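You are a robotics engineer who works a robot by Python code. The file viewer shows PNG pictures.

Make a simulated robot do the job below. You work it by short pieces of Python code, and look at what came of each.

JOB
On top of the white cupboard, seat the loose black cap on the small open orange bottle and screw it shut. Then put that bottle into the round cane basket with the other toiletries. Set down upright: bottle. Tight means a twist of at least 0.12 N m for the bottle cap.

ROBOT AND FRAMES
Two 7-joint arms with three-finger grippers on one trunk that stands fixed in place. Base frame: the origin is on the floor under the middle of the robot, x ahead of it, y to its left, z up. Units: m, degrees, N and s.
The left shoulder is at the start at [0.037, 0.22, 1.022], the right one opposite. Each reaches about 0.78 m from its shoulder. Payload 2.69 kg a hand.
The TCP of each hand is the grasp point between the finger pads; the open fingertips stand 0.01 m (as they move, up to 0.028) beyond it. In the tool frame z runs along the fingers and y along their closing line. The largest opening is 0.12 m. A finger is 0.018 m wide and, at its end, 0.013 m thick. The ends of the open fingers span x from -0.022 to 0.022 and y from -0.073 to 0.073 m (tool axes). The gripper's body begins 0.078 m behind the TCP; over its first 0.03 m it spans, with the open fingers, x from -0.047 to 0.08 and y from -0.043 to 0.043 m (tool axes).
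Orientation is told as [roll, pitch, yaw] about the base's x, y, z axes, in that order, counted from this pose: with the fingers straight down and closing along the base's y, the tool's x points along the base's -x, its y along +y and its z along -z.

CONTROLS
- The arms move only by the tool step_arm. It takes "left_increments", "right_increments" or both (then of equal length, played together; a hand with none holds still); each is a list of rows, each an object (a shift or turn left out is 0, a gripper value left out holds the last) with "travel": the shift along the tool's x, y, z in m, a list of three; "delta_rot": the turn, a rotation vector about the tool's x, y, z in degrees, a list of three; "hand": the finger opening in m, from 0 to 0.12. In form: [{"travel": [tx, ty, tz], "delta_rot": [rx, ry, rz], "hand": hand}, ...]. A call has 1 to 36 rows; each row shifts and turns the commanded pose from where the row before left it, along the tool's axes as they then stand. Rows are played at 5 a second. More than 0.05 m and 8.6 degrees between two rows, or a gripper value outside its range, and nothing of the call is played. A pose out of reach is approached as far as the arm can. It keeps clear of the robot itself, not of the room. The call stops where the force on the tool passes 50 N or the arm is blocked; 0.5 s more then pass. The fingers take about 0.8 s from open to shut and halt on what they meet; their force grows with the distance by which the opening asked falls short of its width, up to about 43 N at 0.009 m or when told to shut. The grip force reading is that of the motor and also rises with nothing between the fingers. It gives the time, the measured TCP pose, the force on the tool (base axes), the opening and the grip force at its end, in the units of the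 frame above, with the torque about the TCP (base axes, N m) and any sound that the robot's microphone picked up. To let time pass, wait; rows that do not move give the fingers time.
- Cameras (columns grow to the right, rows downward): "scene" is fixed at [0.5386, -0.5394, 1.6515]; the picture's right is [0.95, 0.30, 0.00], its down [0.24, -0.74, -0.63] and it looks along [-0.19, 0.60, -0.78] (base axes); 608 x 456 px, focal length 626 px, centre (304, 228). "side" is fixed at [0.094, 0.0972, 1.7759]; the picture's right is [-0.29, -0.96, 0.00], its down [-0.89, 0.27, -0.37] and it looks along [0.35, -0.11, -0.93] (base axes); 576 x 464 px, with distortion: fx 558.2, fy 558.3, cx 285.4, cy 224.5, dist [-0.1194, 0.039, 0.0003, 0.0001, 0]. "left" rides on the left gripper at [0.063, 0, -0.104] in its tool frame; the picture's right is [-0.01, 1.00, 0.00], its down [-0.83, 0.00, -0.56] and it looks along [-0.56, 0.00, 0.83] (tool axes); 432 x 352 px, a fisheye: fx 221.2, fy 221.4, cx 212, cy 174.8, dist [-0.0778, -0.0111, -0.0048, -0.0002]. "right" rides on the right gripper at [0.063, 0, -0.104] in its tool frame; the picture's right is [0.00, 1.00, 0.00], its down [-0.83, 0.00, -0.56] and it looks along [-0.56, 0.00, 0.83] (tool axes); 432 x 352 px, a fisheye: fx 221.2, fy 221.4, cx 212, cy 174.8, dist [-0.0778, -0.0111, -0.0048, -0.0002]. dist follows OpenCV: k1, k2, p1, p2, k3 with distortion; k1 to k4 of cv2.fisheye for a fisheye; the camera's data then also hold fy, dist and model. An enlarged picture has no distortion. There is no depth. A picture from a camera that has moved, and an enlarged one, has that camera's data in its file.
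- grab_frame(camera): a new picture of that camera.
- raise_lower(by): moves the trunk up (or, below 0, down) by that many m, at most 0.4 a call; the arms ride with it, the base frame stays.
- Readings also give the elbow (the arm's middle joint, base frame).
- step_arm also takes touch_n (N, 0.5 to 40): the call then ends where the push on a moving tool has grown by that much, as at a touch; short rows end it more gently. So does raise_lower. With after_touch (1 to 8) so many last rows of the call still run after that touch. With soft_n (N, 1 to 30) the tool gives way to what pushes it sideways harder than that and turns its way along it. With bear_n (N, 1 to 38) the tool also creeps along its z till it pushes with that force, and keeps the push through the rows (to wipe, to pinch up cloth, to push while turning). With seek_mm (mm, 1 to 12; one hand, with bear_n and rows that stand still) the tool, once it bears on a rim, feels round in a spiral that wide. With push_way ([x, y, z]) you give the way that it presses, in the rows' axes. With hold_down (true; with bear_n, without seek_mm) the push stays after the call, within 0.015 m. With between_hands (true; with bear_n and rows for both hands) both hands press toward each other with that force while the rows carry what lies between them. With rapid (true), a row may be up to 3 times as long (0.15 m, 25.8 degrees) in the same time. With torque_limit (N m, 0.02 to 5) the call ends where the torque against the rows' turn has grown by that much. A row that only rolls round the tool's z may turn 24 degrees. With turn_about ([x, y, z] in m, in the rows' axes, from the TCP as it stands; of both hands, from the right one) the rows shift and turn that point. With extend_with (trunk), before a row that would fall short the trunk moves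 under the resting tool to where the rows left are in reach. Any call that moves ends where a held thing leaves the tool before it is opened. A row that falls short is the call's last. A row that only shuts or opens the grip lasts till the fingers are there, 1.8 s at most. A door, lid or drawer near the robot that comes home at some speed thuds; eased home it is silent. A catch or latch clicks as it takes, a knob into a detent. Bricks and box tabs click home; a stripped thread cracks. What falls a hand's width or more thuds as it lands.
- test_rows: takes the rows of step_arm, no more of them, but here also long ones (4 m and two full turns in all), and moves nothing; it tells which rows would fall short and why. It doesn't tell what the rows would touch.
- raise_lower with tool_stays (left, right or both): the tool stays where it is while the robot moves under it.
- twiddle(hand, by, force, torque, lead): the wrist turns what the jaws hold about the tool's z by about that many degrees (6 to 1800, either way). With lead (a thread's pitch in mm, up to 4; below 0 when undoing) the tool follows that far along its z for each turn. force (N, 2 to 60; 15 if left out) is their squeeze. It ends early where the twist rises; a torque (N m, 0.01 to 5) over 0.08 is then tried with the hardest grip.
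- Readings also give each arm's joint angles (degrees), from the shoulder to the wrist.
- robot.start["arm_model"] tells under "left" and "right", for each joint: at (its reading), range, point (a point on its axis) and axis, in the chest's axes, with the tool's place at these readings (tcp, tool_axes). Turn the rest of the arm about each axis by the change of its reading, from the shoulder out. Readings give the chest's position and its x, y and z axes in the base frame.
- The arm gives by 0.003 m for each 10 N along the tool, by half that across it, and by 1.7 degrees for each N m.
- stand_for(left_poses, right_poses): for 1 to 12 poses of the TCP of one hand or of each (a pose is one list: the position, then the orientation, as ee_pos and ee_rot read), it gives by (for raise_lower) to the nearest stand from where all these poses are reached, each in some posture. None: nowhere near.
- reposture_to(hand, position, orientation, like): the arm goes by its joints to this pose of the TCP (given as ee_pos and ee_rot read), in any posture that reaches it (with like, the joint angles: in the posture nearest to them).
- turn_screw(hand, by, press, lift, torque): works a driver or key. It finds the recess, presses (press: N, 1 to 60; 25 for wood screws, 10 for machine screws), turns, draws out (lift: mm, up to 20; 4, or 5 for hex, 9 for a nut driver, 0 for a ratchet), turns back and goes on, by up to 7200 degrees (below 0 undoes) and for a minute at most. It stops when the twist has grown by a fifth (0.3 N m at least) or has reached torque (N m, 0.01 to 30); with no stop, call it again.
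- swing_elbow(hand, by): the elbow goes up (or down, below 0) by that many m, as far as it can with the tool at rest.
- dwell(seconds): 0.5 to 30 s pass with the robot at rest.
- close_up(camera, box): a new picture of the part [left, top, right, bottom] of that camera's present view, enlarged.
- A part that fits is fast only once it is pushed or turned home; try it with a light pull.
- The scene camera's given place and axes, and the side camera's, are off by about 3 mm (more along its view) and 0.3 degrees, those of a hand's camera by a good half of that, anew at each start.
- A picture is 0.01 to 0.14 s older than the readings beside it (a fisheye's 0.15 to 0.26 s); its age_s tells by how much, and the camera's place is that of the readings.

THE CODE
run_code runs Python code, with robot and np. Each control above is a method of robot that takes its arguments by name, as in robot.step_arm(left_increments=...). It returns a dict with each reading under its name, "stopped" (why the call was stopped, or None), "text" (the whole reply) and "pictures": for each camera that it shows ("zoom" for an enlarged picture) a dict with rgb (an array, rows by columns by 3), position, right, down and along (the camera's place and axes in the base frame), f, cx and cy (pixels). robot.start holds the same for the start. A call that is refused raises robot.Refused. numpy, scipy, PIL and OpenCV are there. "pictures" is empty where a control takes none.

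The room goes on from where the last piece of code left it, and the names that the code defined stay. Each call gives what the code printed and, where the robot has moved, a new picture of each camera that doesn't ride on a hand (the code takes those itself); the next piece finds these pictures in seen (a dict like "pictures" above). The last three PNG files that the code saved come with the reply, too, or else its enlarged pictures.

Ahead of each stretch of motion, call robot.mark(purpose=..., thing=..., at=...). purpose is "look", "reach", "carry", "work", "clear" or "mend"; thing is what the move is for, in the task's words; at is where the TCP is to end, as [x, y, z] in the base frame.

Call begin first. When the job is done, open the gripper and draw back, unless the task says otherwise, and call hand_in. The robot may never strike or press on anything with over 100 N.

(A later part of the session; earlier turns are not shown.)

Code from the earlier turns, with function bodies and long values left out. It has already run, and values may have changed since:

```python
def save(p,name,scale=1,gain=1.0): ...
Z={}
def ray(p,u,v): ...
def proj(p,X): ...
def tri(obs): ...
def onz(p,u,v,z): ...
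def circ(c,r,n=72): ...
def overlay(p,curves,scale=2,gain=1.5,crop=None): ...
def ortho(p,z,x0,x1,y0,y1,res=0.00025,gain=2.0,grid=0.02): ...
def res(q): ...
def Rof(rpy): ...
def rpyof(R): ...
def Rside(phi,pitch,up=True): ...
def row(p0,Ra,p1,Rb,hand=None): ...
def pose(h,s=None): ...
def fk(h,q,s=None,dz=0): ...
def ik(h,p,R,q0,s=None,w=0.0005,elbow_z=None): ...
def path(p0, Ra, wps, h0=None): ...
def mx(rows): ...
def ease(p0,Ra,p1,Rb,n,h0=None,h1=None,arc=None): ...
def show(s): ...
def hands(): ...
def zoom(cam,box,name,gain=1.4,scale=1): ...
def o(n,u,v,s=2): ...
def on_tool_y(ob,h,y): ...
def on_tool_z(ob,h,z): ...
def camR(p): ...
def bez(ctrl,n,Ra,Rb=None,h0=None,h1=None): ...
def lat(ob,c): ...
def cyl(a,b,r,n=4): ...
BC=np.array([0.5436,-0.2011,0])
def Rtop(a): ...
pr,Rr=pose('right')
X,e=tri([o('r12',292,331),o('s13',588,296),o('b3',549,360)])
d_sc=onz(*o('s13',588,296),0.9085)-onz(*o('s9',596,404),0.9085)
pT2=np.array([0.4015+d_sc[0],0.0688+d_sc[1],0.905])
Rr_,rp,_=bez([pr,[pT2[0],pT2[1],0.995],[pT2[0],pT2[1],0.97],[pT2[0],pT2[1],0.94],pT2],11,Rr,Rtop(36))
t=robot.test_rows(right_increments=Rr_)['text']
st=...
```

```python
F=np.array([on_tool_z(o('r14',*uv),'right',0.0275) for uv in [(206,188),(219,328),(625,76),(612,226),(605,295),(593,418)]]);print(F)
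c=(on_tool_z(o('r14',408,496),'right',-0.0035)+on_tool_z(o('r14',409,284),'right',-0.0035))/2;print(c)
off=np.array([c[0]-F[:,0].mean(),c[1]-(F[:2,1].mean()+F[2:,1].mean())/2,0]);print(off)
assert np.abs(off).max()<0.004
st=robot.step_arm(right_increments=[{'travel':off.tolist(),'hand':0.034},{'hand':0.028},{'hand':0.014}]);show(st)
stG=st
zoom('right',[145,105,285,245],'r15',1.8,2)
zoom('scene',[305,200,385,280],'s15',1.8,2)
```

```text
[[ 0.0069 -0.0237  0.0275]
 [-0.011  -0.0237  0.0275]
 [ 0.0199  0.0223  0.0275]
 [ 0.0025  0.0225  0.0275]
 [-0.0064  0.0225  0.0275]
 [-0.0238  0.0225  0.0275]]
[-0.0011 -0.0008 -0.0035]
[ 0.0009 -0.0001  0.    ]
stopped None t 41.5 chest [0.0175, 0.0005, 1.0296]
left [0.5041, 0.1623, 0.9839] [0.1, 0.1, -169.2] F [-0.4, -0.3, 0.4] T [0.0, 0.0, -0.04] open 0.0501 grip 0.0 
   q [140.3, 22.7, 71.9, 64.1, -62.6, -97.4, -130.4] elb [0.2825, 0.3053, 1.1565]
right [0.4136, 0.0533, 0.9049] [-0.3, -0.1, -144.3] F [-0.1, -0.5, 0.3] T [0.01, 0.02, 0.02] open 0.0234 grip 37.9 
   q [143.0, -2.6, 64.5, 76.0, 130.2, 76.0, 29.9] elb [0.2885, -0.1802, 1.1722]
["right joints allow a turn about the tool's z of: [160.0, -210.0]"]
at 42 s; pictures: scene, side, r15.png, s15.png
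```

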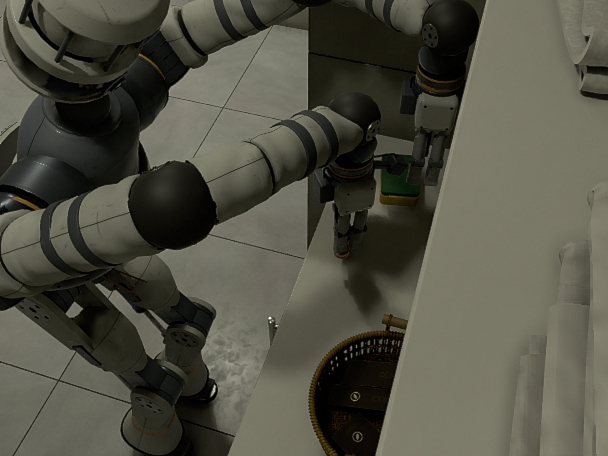

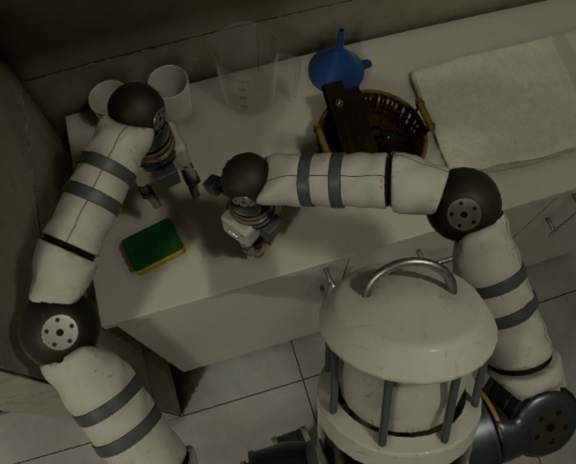

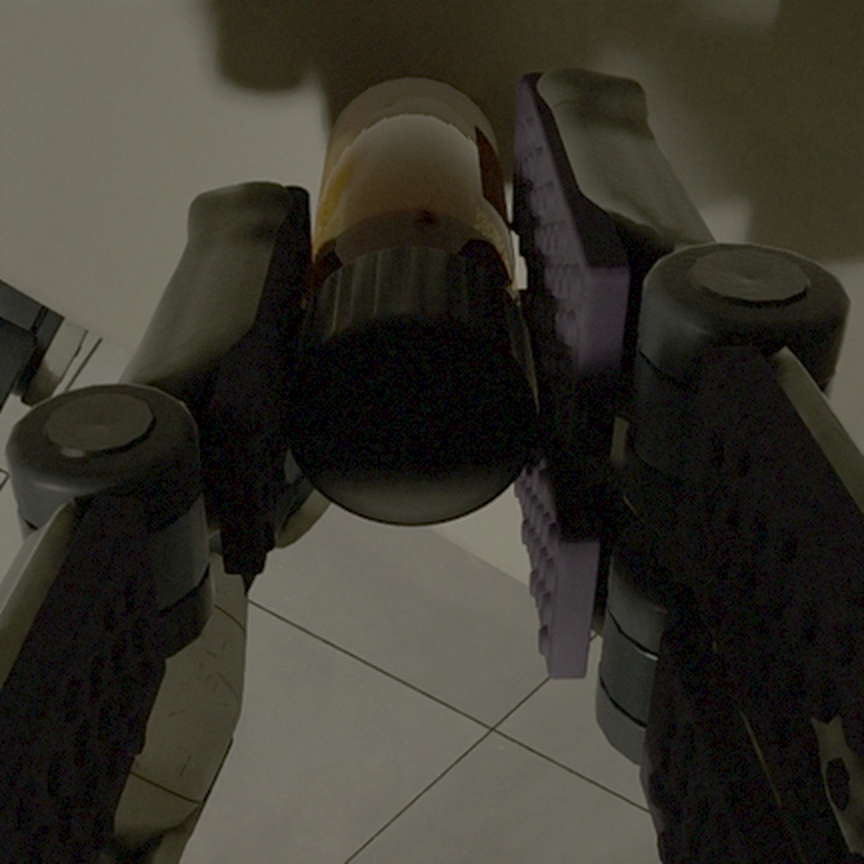

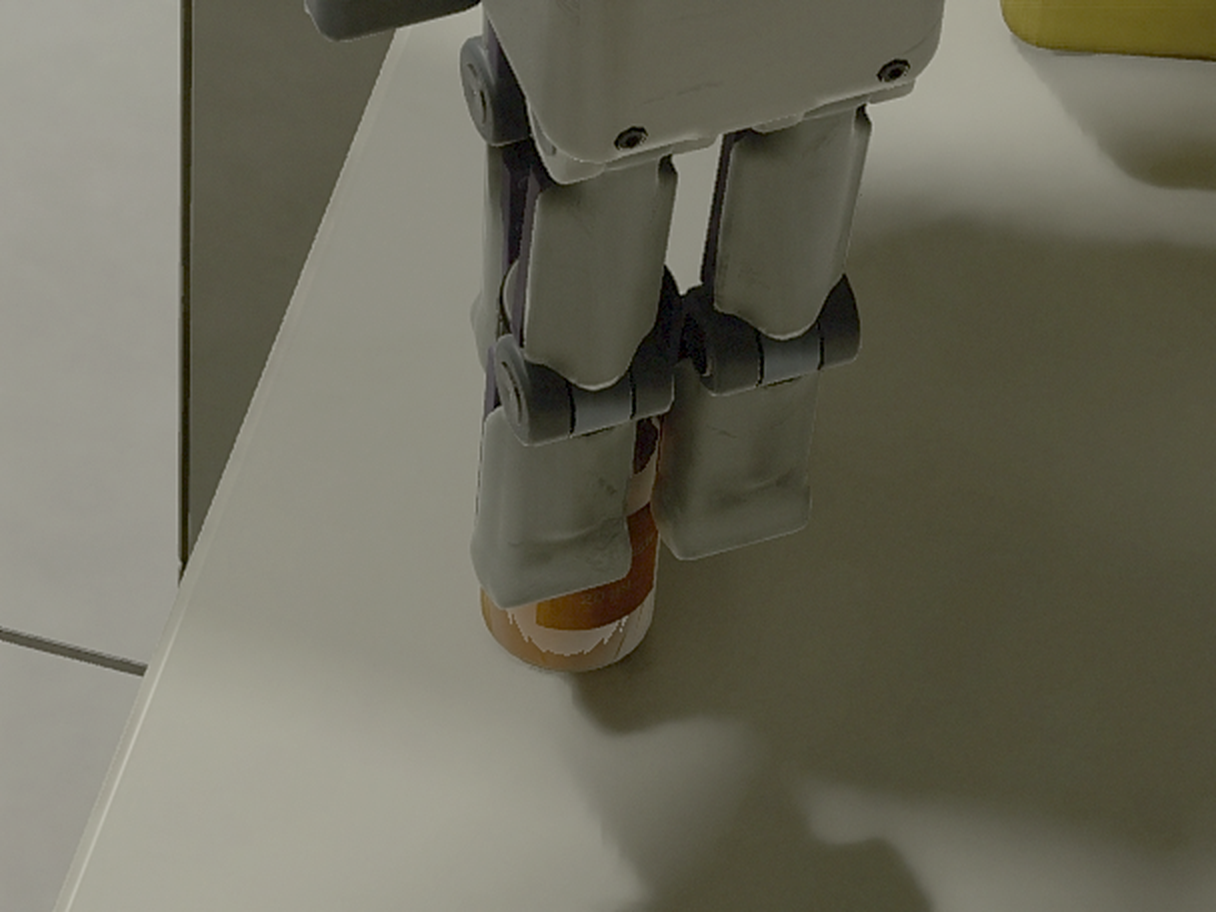

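```python
pr,Rr=pose('right')
print(on_tool_z(o('r15',412,526),'right',-0.0035),on_tool_z(o('r15',412,78),'right',0.066),on_tool_z(o('r15',308,188),'right',0.028),on_tool_z(o('r15',520,75),'right',0.028))
pHov=np.array([0.4835,-0.2225,0.95])
Rr_,rp,_=bez([pr,pr+[0,0,0.11],[0.44,-0.08,1.0],[0.4835,-0.2225,1.05],pHov],21,Rr,Rtop(33))
print(mx(Rr_));print(np.c_[rp,np.linalg.norm(rp[:,:2]-BC[:2],axis=1),rp[:,2]-0.066][9:19])
t=robot.test_rows(right_increments=Rr_)['text'];print(t)
if t.startswith('every'):
    robot.mark(purpose='carry',thing='orange bottle',at=[0.483,-0.223,0.909])
    st=robot.step_arm(right_increments=Rr_);show(st)
    st=robot.dwell(seconds=0.5)
    zoom('right',[125,65,305,245],'r16',2.2,2)
    zoom('scene',[300,366,390,456],'s16',2.4,2)
    zoom('side',[335,140,415,205],'b4',2.2,2)
```

```text
[-0.0167 -0.0002 -0.0035] [ 0.0075 -0.0004  0.066 ] [ 0.0071 -0.0122  0.028 ] [0.0201 0.0111 0.028 ]
(21, np.float64(0.0251), np.float64(0.16))
[[ 0.4365 -0.0473  1.0005  0.1874  0.9345]
 [ 0.4423 -0.0708  1.0053  0.165   0.9393]
 [ 0.4484 -0.0949  1.0087  0.1426  0.9427]
 [ 0.4546 -0.1187  1.0105  0.1213  0.9445]
 [ 0.4606 -0.1412  1.0106  0.1024  0.9446]
 [ 0.4661 -0.1617  1.0089  0.0869  0.9429]
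 [ 0.4711 -0.1796  1.0053  0.0756  0.9393]
 [ 0.4753 -0.1944  0.9996  0.0687  0.9336]
 [ 0.4786 -0.2058  0.992   0.0652  0.926 ]
 [ 0.481  -0.214   0.9827  0.0639  0.9167]]
every row is in reach
stopped None t 46.2 chest [0.0177, 0.0005, 1.0292]
left [0.5041, 0.1624, 0.984] [0.1, 0.1, -169.2] F [0.1, -0.2, -0.3] T [0.02, 0.01, -0.04] open 0.0501 grip 0.0 
   q [140.4, 22.7, 71.9, 64.1, -62.6, -97.4, -130.4] elb [0.2824, 0.308, 1.1574]
right [0.4858, -0.2242, 0.9496] [0.3, 0.2, -146.5] F [-1.1, 0.6, -0.6] T [0.05, -0.02, 0.05] open 0.0234 grip 37.7 
   q [147.4, 33.0, 57.2, 78.0, 121.8, 87.5, 1.8] elb [0.2495, -0.3579, 1.1673]
["right joints allow a turn about the tool's z of: [190.0, -180.0]"]
at 47 s; pictures: scene, side, r16.png, s16.png, b4.png
```

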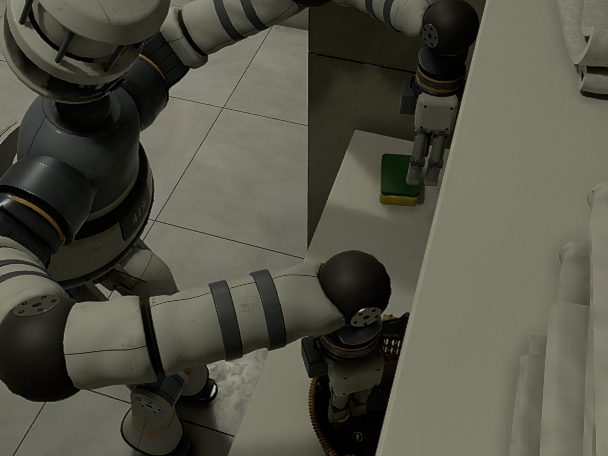

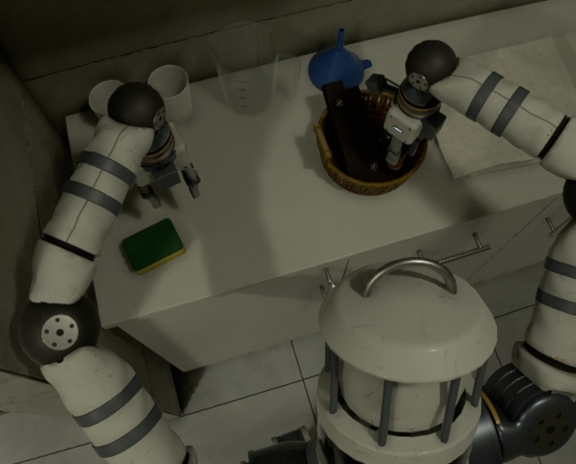

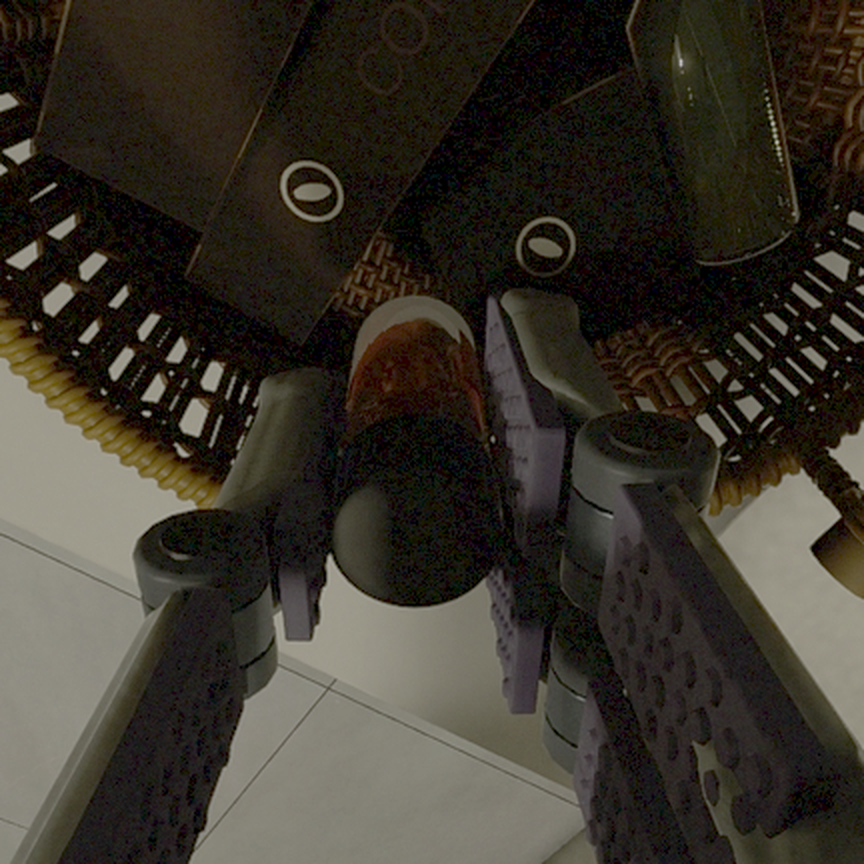

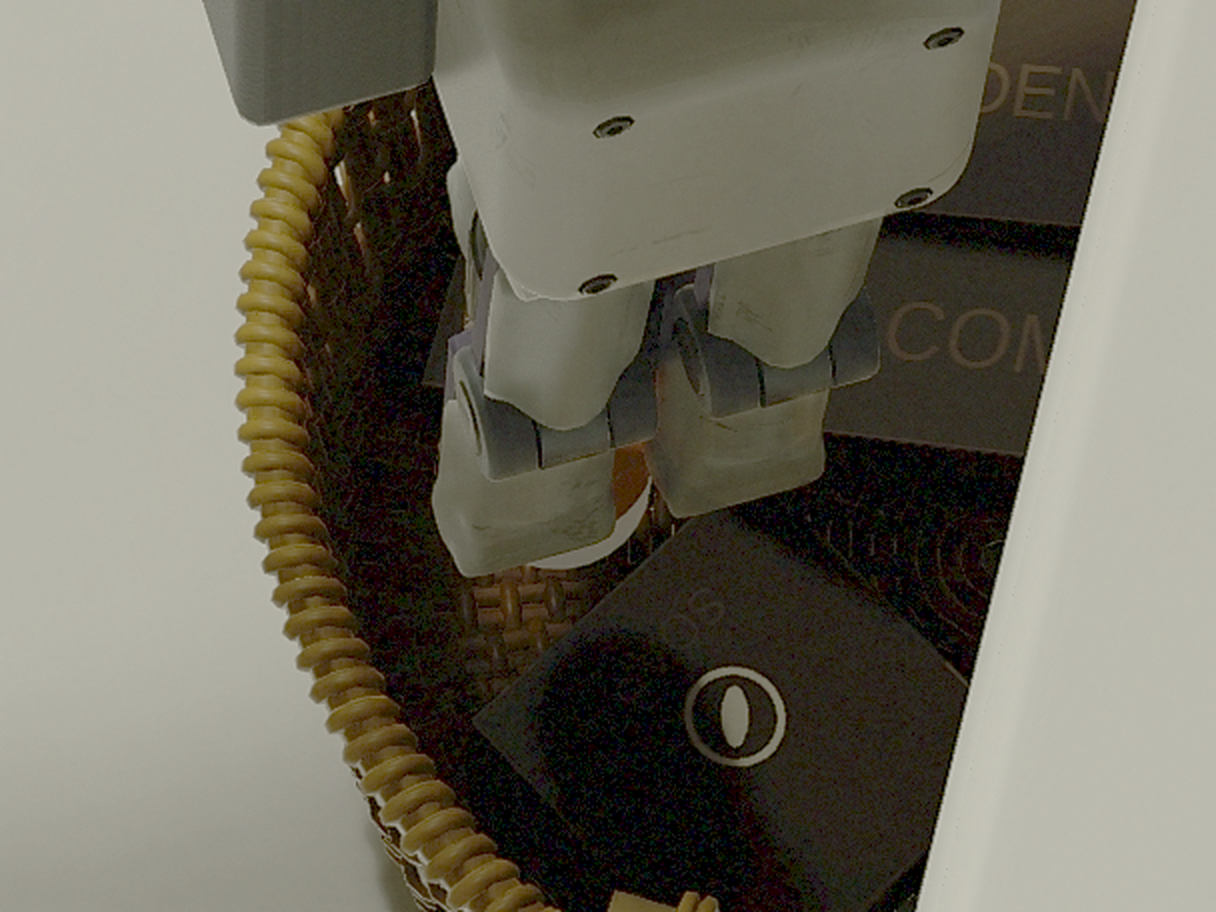

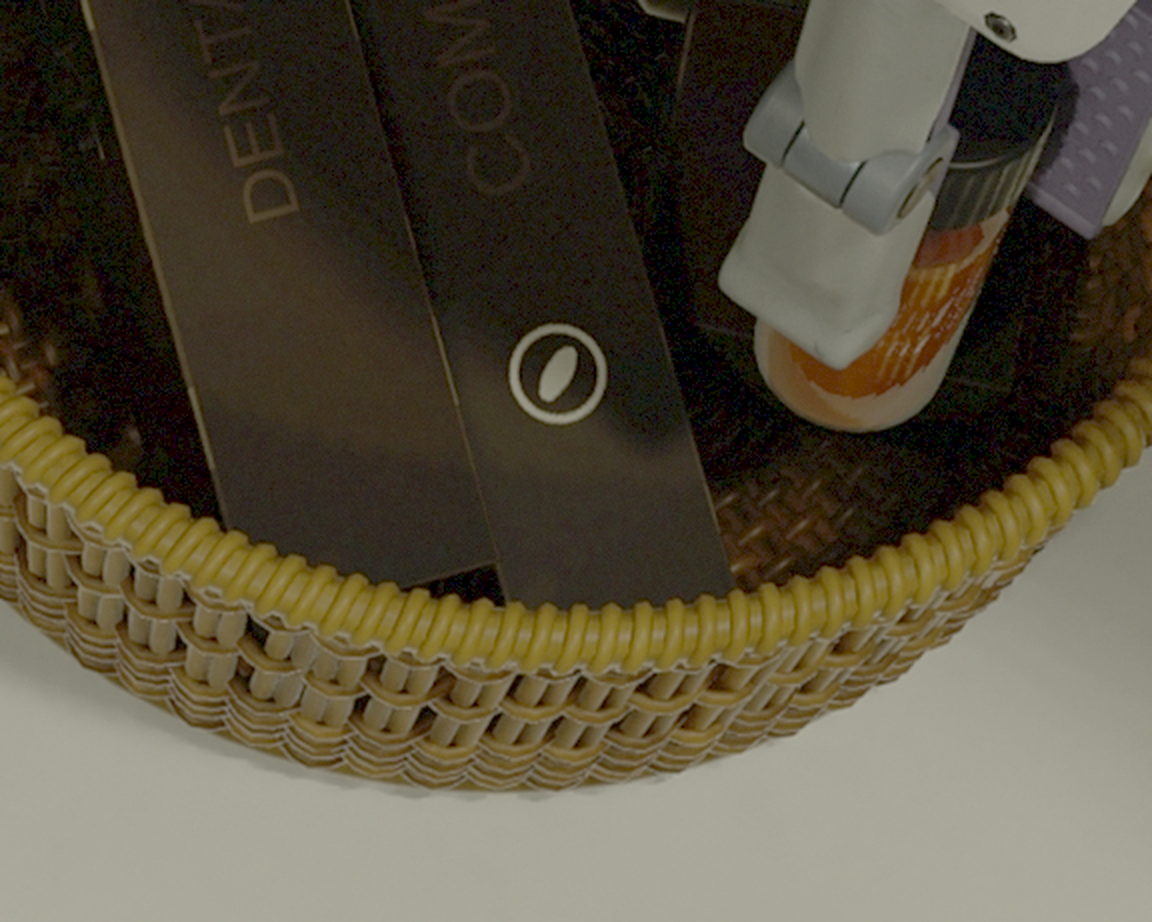

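```python
pr,Rr=pose('right');print(pr)
zb=pr[2]-0.066
cl=np.array([0.4995,-0.193,0.8743]);sl=np.array([0.5155,-0.2405,0.8653])
b=onz(*o('r16',415,295),zb+0.001)-0.0119*Rr[:,0]
e1=onz(*o('r16',312,191),cl[2])-cl;e2=onz(*o('r16',545,246),sl[2])-sl;print('hand',b,e1,e2,b-(e1+e2)/2)
b=onz(*o('b4',848,348),zb+0.001);e1=onz(*o('b4',558,373),cl[2])-cl;print('side',b,e1,b-e1)
b=onz(*o('s16',560,484),zb+0.001);e2=onz(*o('s16',735,716),sl[2])-sl;print('scene',b,e2,b-e2)
print('comb corner',tri([o('r16',300,345),o('s16',424,383)]))
print('comb edge',onz(*o('s12',700,368),0.8743)-e2,onz(*o('s12',399,328),0.861)-e2)
s1=onz(*o('s12',769,423),0.8653)-e2;s2=onz(*o('s12',456,708),0.8653)-e2;print(s1,s2)
n=np.array([(s2-s1)[1],-(s2-s1)[0]]);n/=np.linalg.norm(n)
for c in ([0.4835,-0.2225],[0.482,-0.2225],[0.4825,-0.222]):
    c=np.array(c);print(c,'soap',(c-s1[:2])@n-0.0121,'comb',-0.2075-c[1]-0.0121,'r',np.linalg.norm(c-BC[:2])+0.0121)
cv=[circ(BC+[0,0,0.843],0.08),circ(BC+[0,0,0.905],0.0972),circ([0.4825,-0.222,0.843],0.0121),circ([0.4825,-0.222,0.865],0.0121),circ([0.4825,-0.222,zb],0.0121)]
zoom('right',[100,20,330,230],'r17',2.2,2)
overlay(Z['r17'],cv,3,2.2).save('a.png')
overlay(Z['b4'],cv,2,2.2).save('b.png')
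overlay(Z['s16'],cv,2,2.2).save('c.png')
```

```text
[ 0.4858 -0.2243  0.95  ]
hand [ 0.4819 -0.2264  0.885 ] [-0.0045 -0.0003  0.    ] [-0.0045 -0.0003  0.    ] [ 0.4864 -0.2261  0.885 ]
side [ 0.4871 -0.2266  0.885 ] [-0.0002 -0.0003  0.    ] [ 0.4874 -0.2263  0.885 ]
scene [ 0.4876 -0.2262  0.885 ] [-0.0003 -0.0001  0.    ] [ 0.4878 -0.2261  0.885 ]
comb corner (array([ 0.4641, -0.2089,  0.8646]), [np.float64(2.0), np.float64(2.0)])
comb edge [ 0.5006 -0.2084  0.8743] [ 0.4655 -0.2086  0.861 ]
[ 0.5094 -0.2085  0.8653] [ 0.4844 -0.251   0.8653]
[ 0.4835 -0.2225] soap 0.0030876098565411833 comb 0.0029000000000000137 r 0.07589631650808688
[ 0.482  -0.2225] soap 0.004380048033005533 comb 0.0029000000000000137 r 0.07731134870557424
[ 0.4825 -0.222 ] soap 0.004203007637682669 comb 0.0024000000000000132 r 0.07667569202106934
at 47 s; pictures: a.png, b.png, c.png
```

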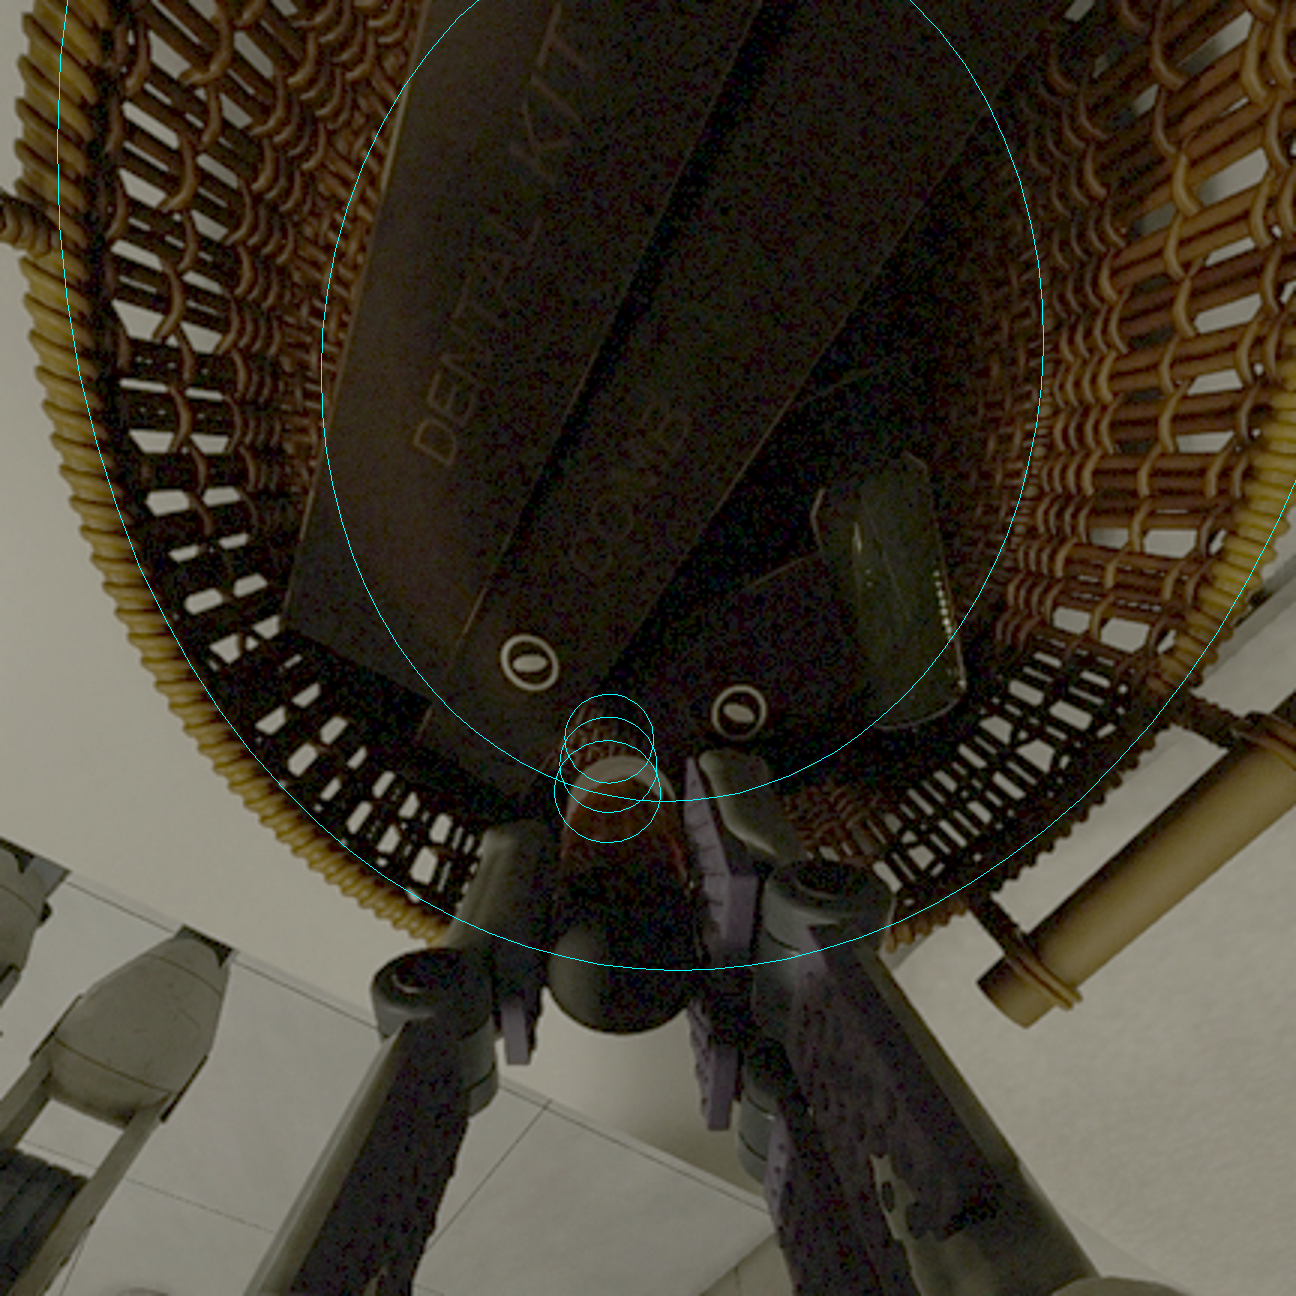

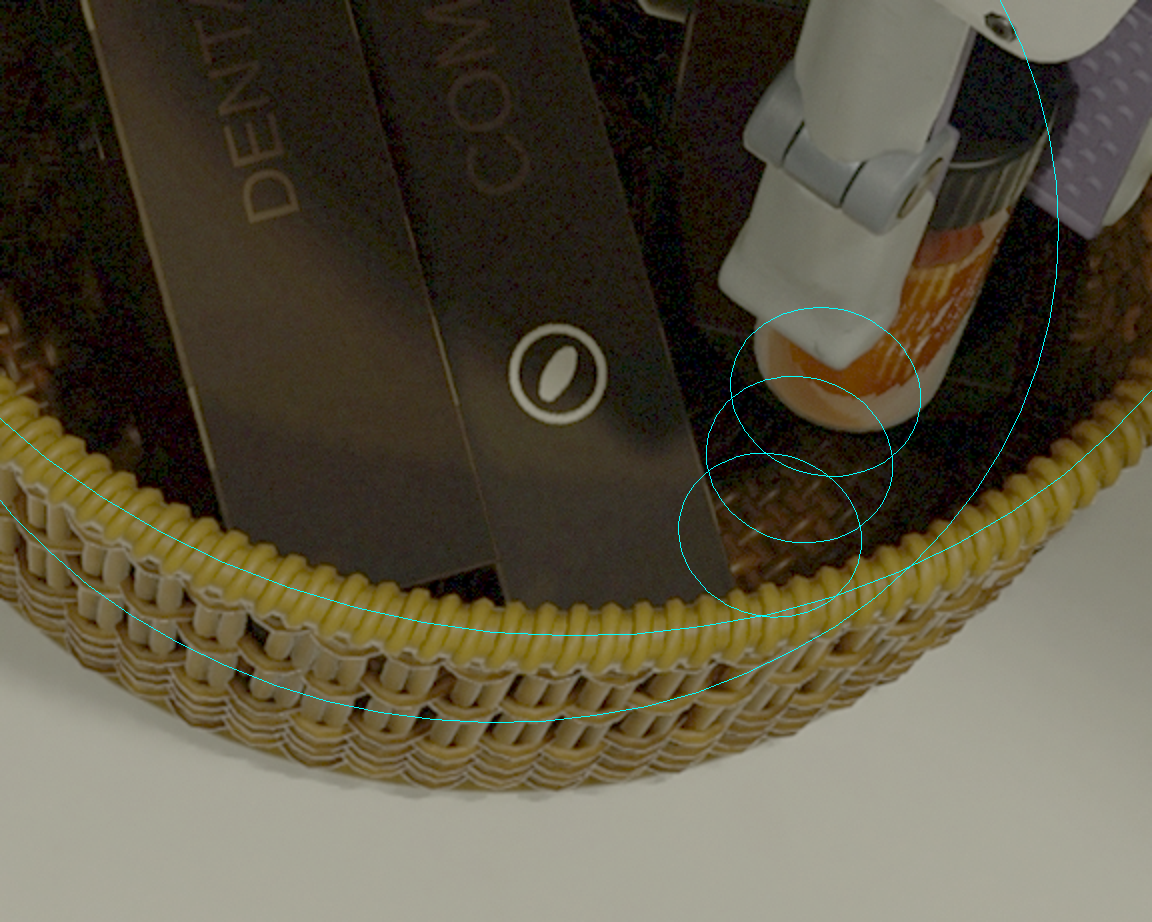

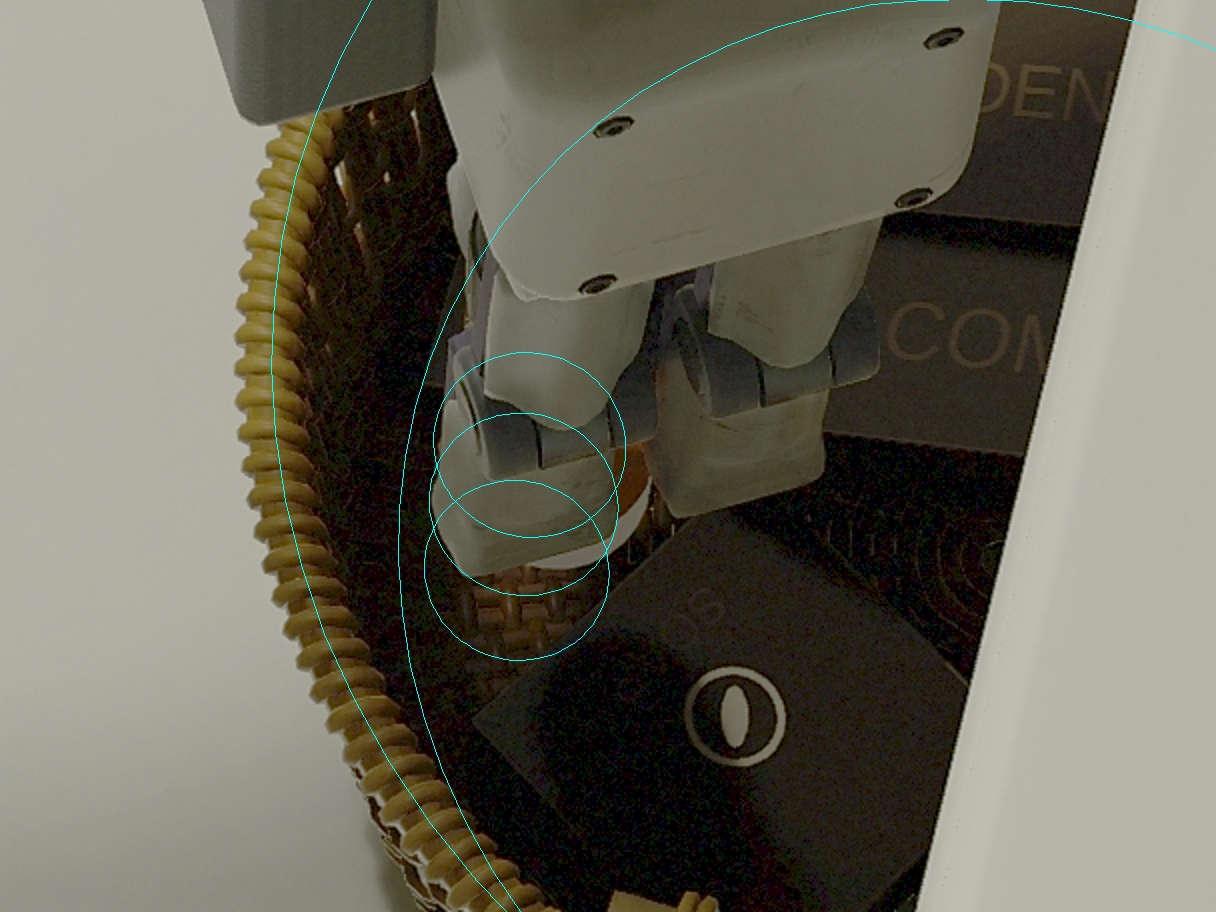

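```python
d=Rr.T@np.array([-0.004,0.0033,-0.011]); dn=Rr.T@np.array([0,0,-1.])
rows=[{'travel':(d/3).tolist()}]*3+[{'travel':(dn*0.004).tolist()}]*5+[{'travel':(dn*0.0018).tolist()}]*9
robot.mark(purpose='carry',thing='orange bottle',at=[0.482,-0.221,0.909])
st=robot.step_arm(right_increments=rows,touch_n=2.5);show(st)
zoom('right',[125,65,305,245],'r18',2.2,2)
zoom('scene',[300,366,390,456],'s18',2.4,2)
zoom('side',[335,140,415,205],'b5',2.2,2)
```

```text
stopped stopped in row 15 (right hand): the force on the tool changed by as much as was asked; the commanded pose now lies on the row's line, as far along as the tool got t 50.1 chest [0.0177, 0.0005, 1.0292]
left [0.504, 0.1623, 0.9839] [0.1, 0.1, -169.2] F [0.1, 0.2, -0.2] T [-0.04, -0.01, -0.02] open 0.0501 grip 0.1 
   q [140.4, 22.7, 71.9, 64.1, -62.6, -97.4, -130.4] elb [0.2824, 0.308, 1.1574]
right [0.4813, -0.2184, 0.9106] [0.2, 0.2, -146.5] F [0.3, -0.8, 0.7] T [0.01, 0.02, 0.0] open 0.0234 grip 38.1 
   q [144.6, 34.3, 55.8, 83.0, 119.5, 81.9, 4.6] elb [0.2506, -0.3661, 1.1543]
["right joints allow a turn about the tool's z of: [190.0, -180.0]", "stopped in row 15 (right hand): the force on the tool changed by as much as was asked; the commanded pose now lies on the row's line, as far along as the tool got"]
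at 50 s; pictures: scene, side, r18.png, s18.png, b5.png
```

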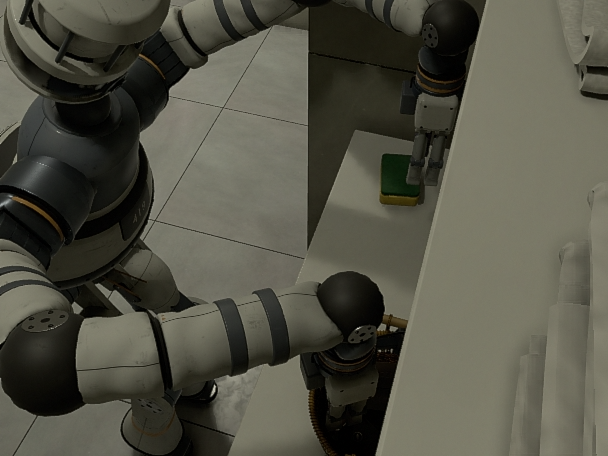

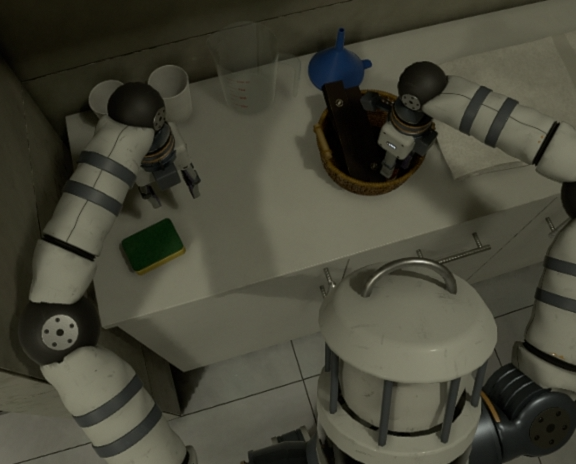

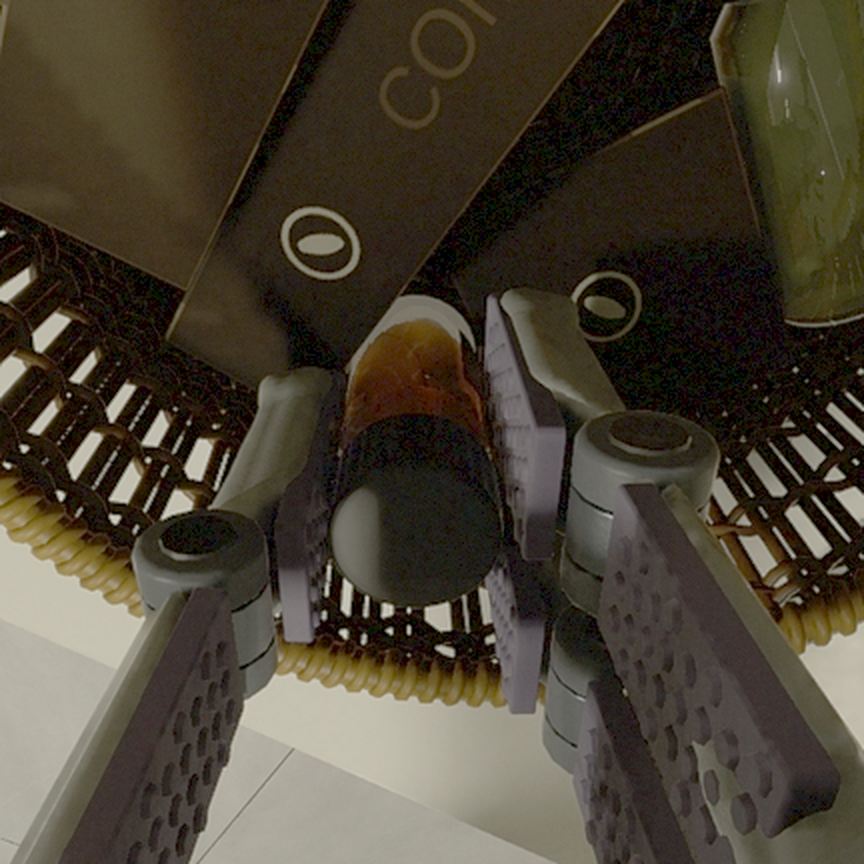

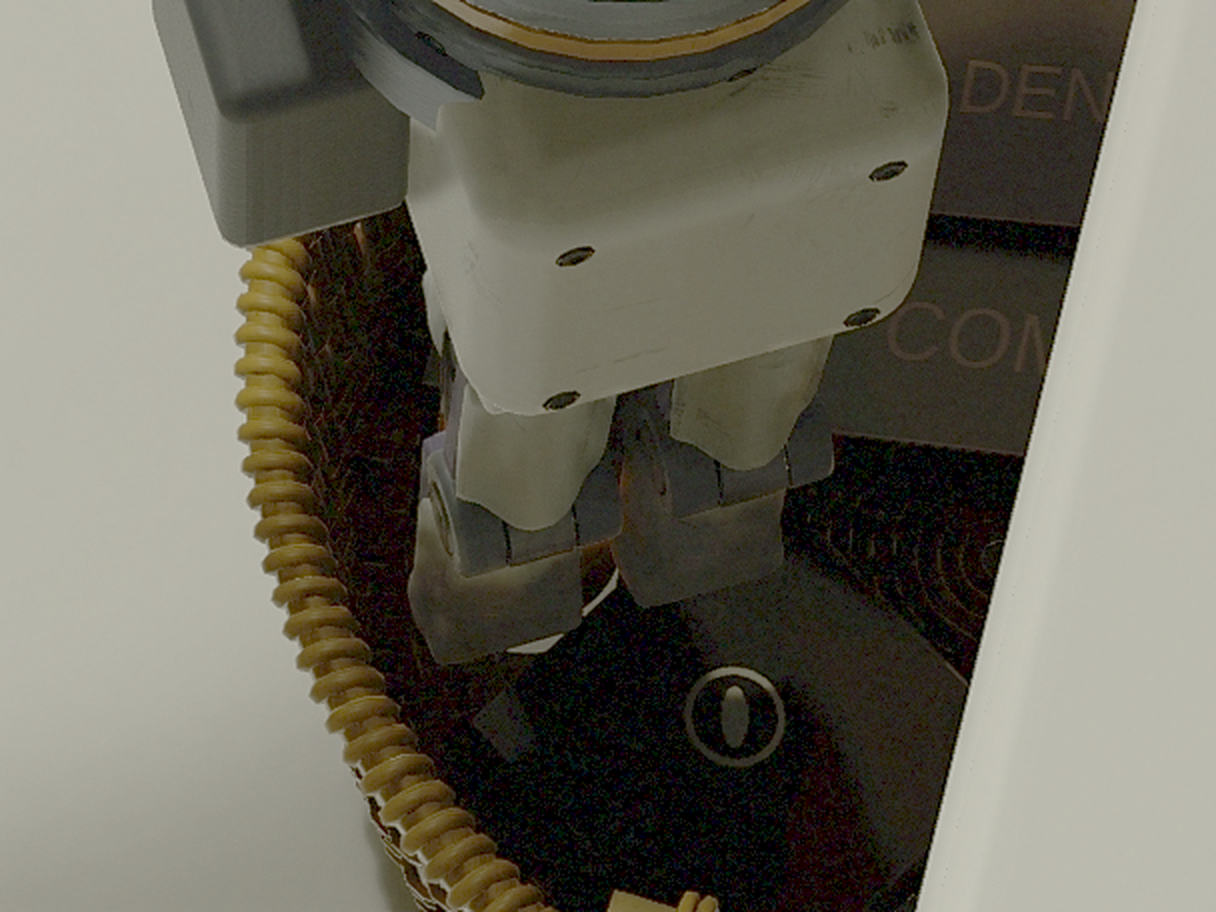

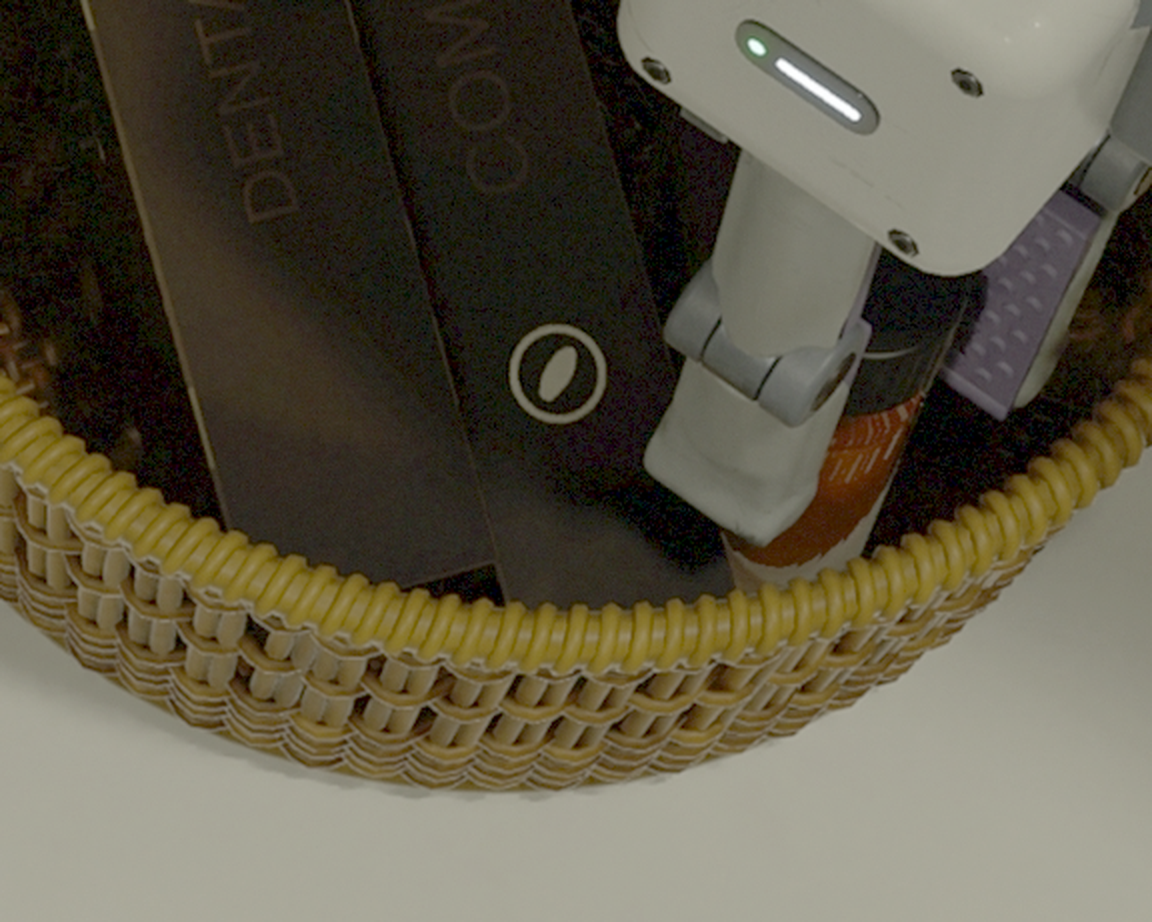

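```python
robot.mark(purpose='clear',thing='orange bottle',at=[0.40,-0.22,1.05])
st=robot.step_arm(right_increments=[{'hand':0.035},{}]);show(st)
zoom('right',[125,65,305,245],'r19',2.2,2)
zoom('side',[335,140,415,205],'b6',2.2,2)
```

```text
stopped None t 51.1 chest [0.0177, 0.0005, 1.0292]
left [0.5041, 0.1623, 0.984] [0.1, 0.1, -169.2] F [-0.2, 0.0, 0.6] T [-0.02, 0.0, -0.01] open 0.0501 grip 0.1 
   q [140.4, 22.7, 71.9, 64.1, -62.6, -97.4, -130.4] elb [0.2824, 0.308, 1.1574]
right [0.4813, -0.2184, 0.9106] [0.2, 0.2, -146.5] F [-0.1, 0.3, 0.7] T [0.03, -0.01, -0.01] open 0.0348 grip 0.0 
   q [144.6, 34.3, 55.8, 83.1, 119.5, 81.9, 4.6] elb [0.2539, -0.3647, 1.1541]
["right joints allow a turn about the tool's z of: [190.0, -180.0]"]
at 51 s; pictures: scene, side, r19.png, b6.png
```

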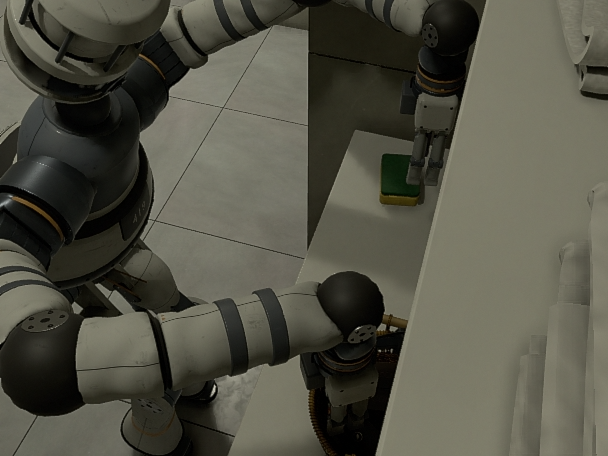

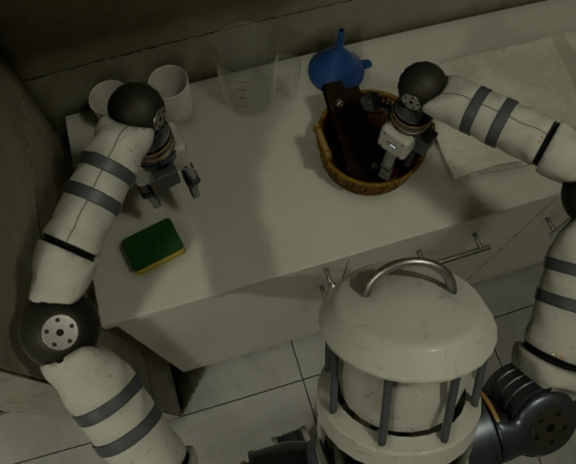

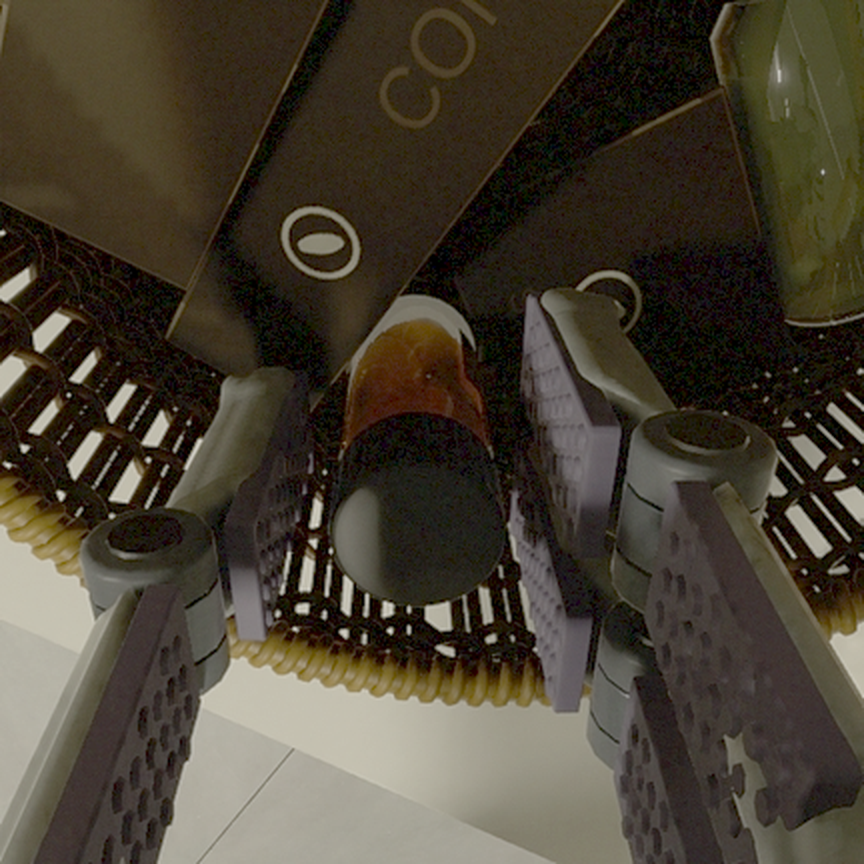

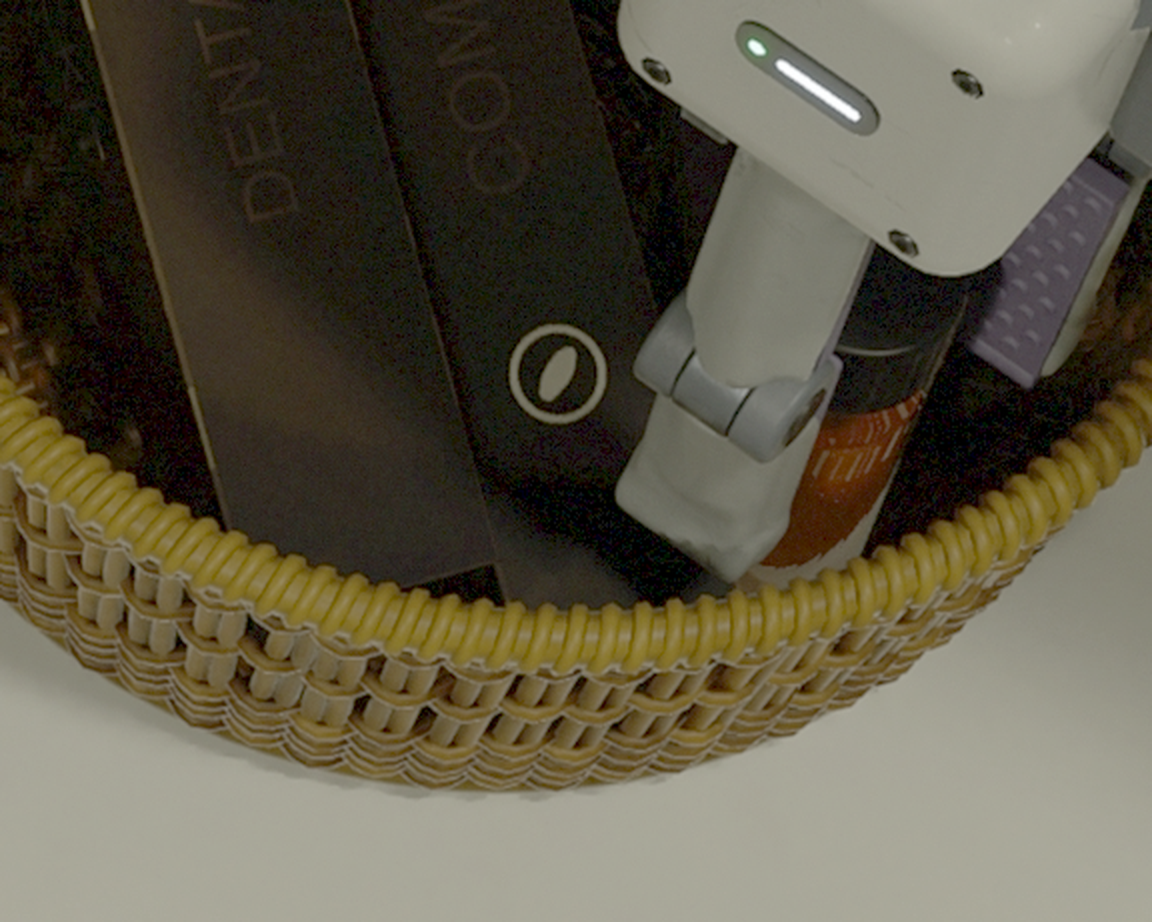

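```python
pr,Rr=pose('right'); up=Rr.T@np.array([0,0,1.])
rows=[{'travel':(up*s).tolist()} for s in (0.008,0.012,0.015,0.017)]
p1=pr+[0,0,0.052]; pe=np.array([0.41,-0.28,1.05])
r2,_,_=bez([p1,p1+[0,0,0.07],pe],7,Rr,None,0.035,0.08)
t=robot.test_rows(right_increments=rows+r2)['text'];print(t)
if t.startswith('every'):
    robot.mark(purpose='clear',thing='orange bottle',at=pe.tolist())
    st=robot.step_arm(right_increments=rows+r2);show(st)
    st=robot.dwell(seconds=0.5)
    zoom('scene',[300,366,390,456],'s20',2.2,2)
    zoom('side',[320,80,440,200],'b7',2.0,2)
```

```text
every row is in reach
stopped None t 53.7 chest [0.0176, 0.0004, 1.0292]
left [0.504, 0.1623, 0.9839] [0.1, 0.0, -169.2] F [-0.5, 0.2, 0.4] T [0.04, 0.0, -0.01] open 0.0501 grip 0.0 
   q [140.4, 22.7, 71.9, 64.1, -62.6, -97.4, -130.4] elb [0.2824, 0.308, 1.1574]
right [0.4097, -0.2818, 1.0486] [0.2, 0.8, -146.5] F [-1.2, 0.6, 0.1] T [-0.01, -0.03, -0.01] open 0.0795 grip 0.1 
   q [163.7, 45.1, 58.8, 85.9, 124.5, 102.2, 0.9] elb [0.1767, -0.4101, 1.1938]
["right joints allow a turn about the tool's z of: [170.0, -180.0]"]
at 54 s; pictures: scene, side, s20.png, b7.png
```

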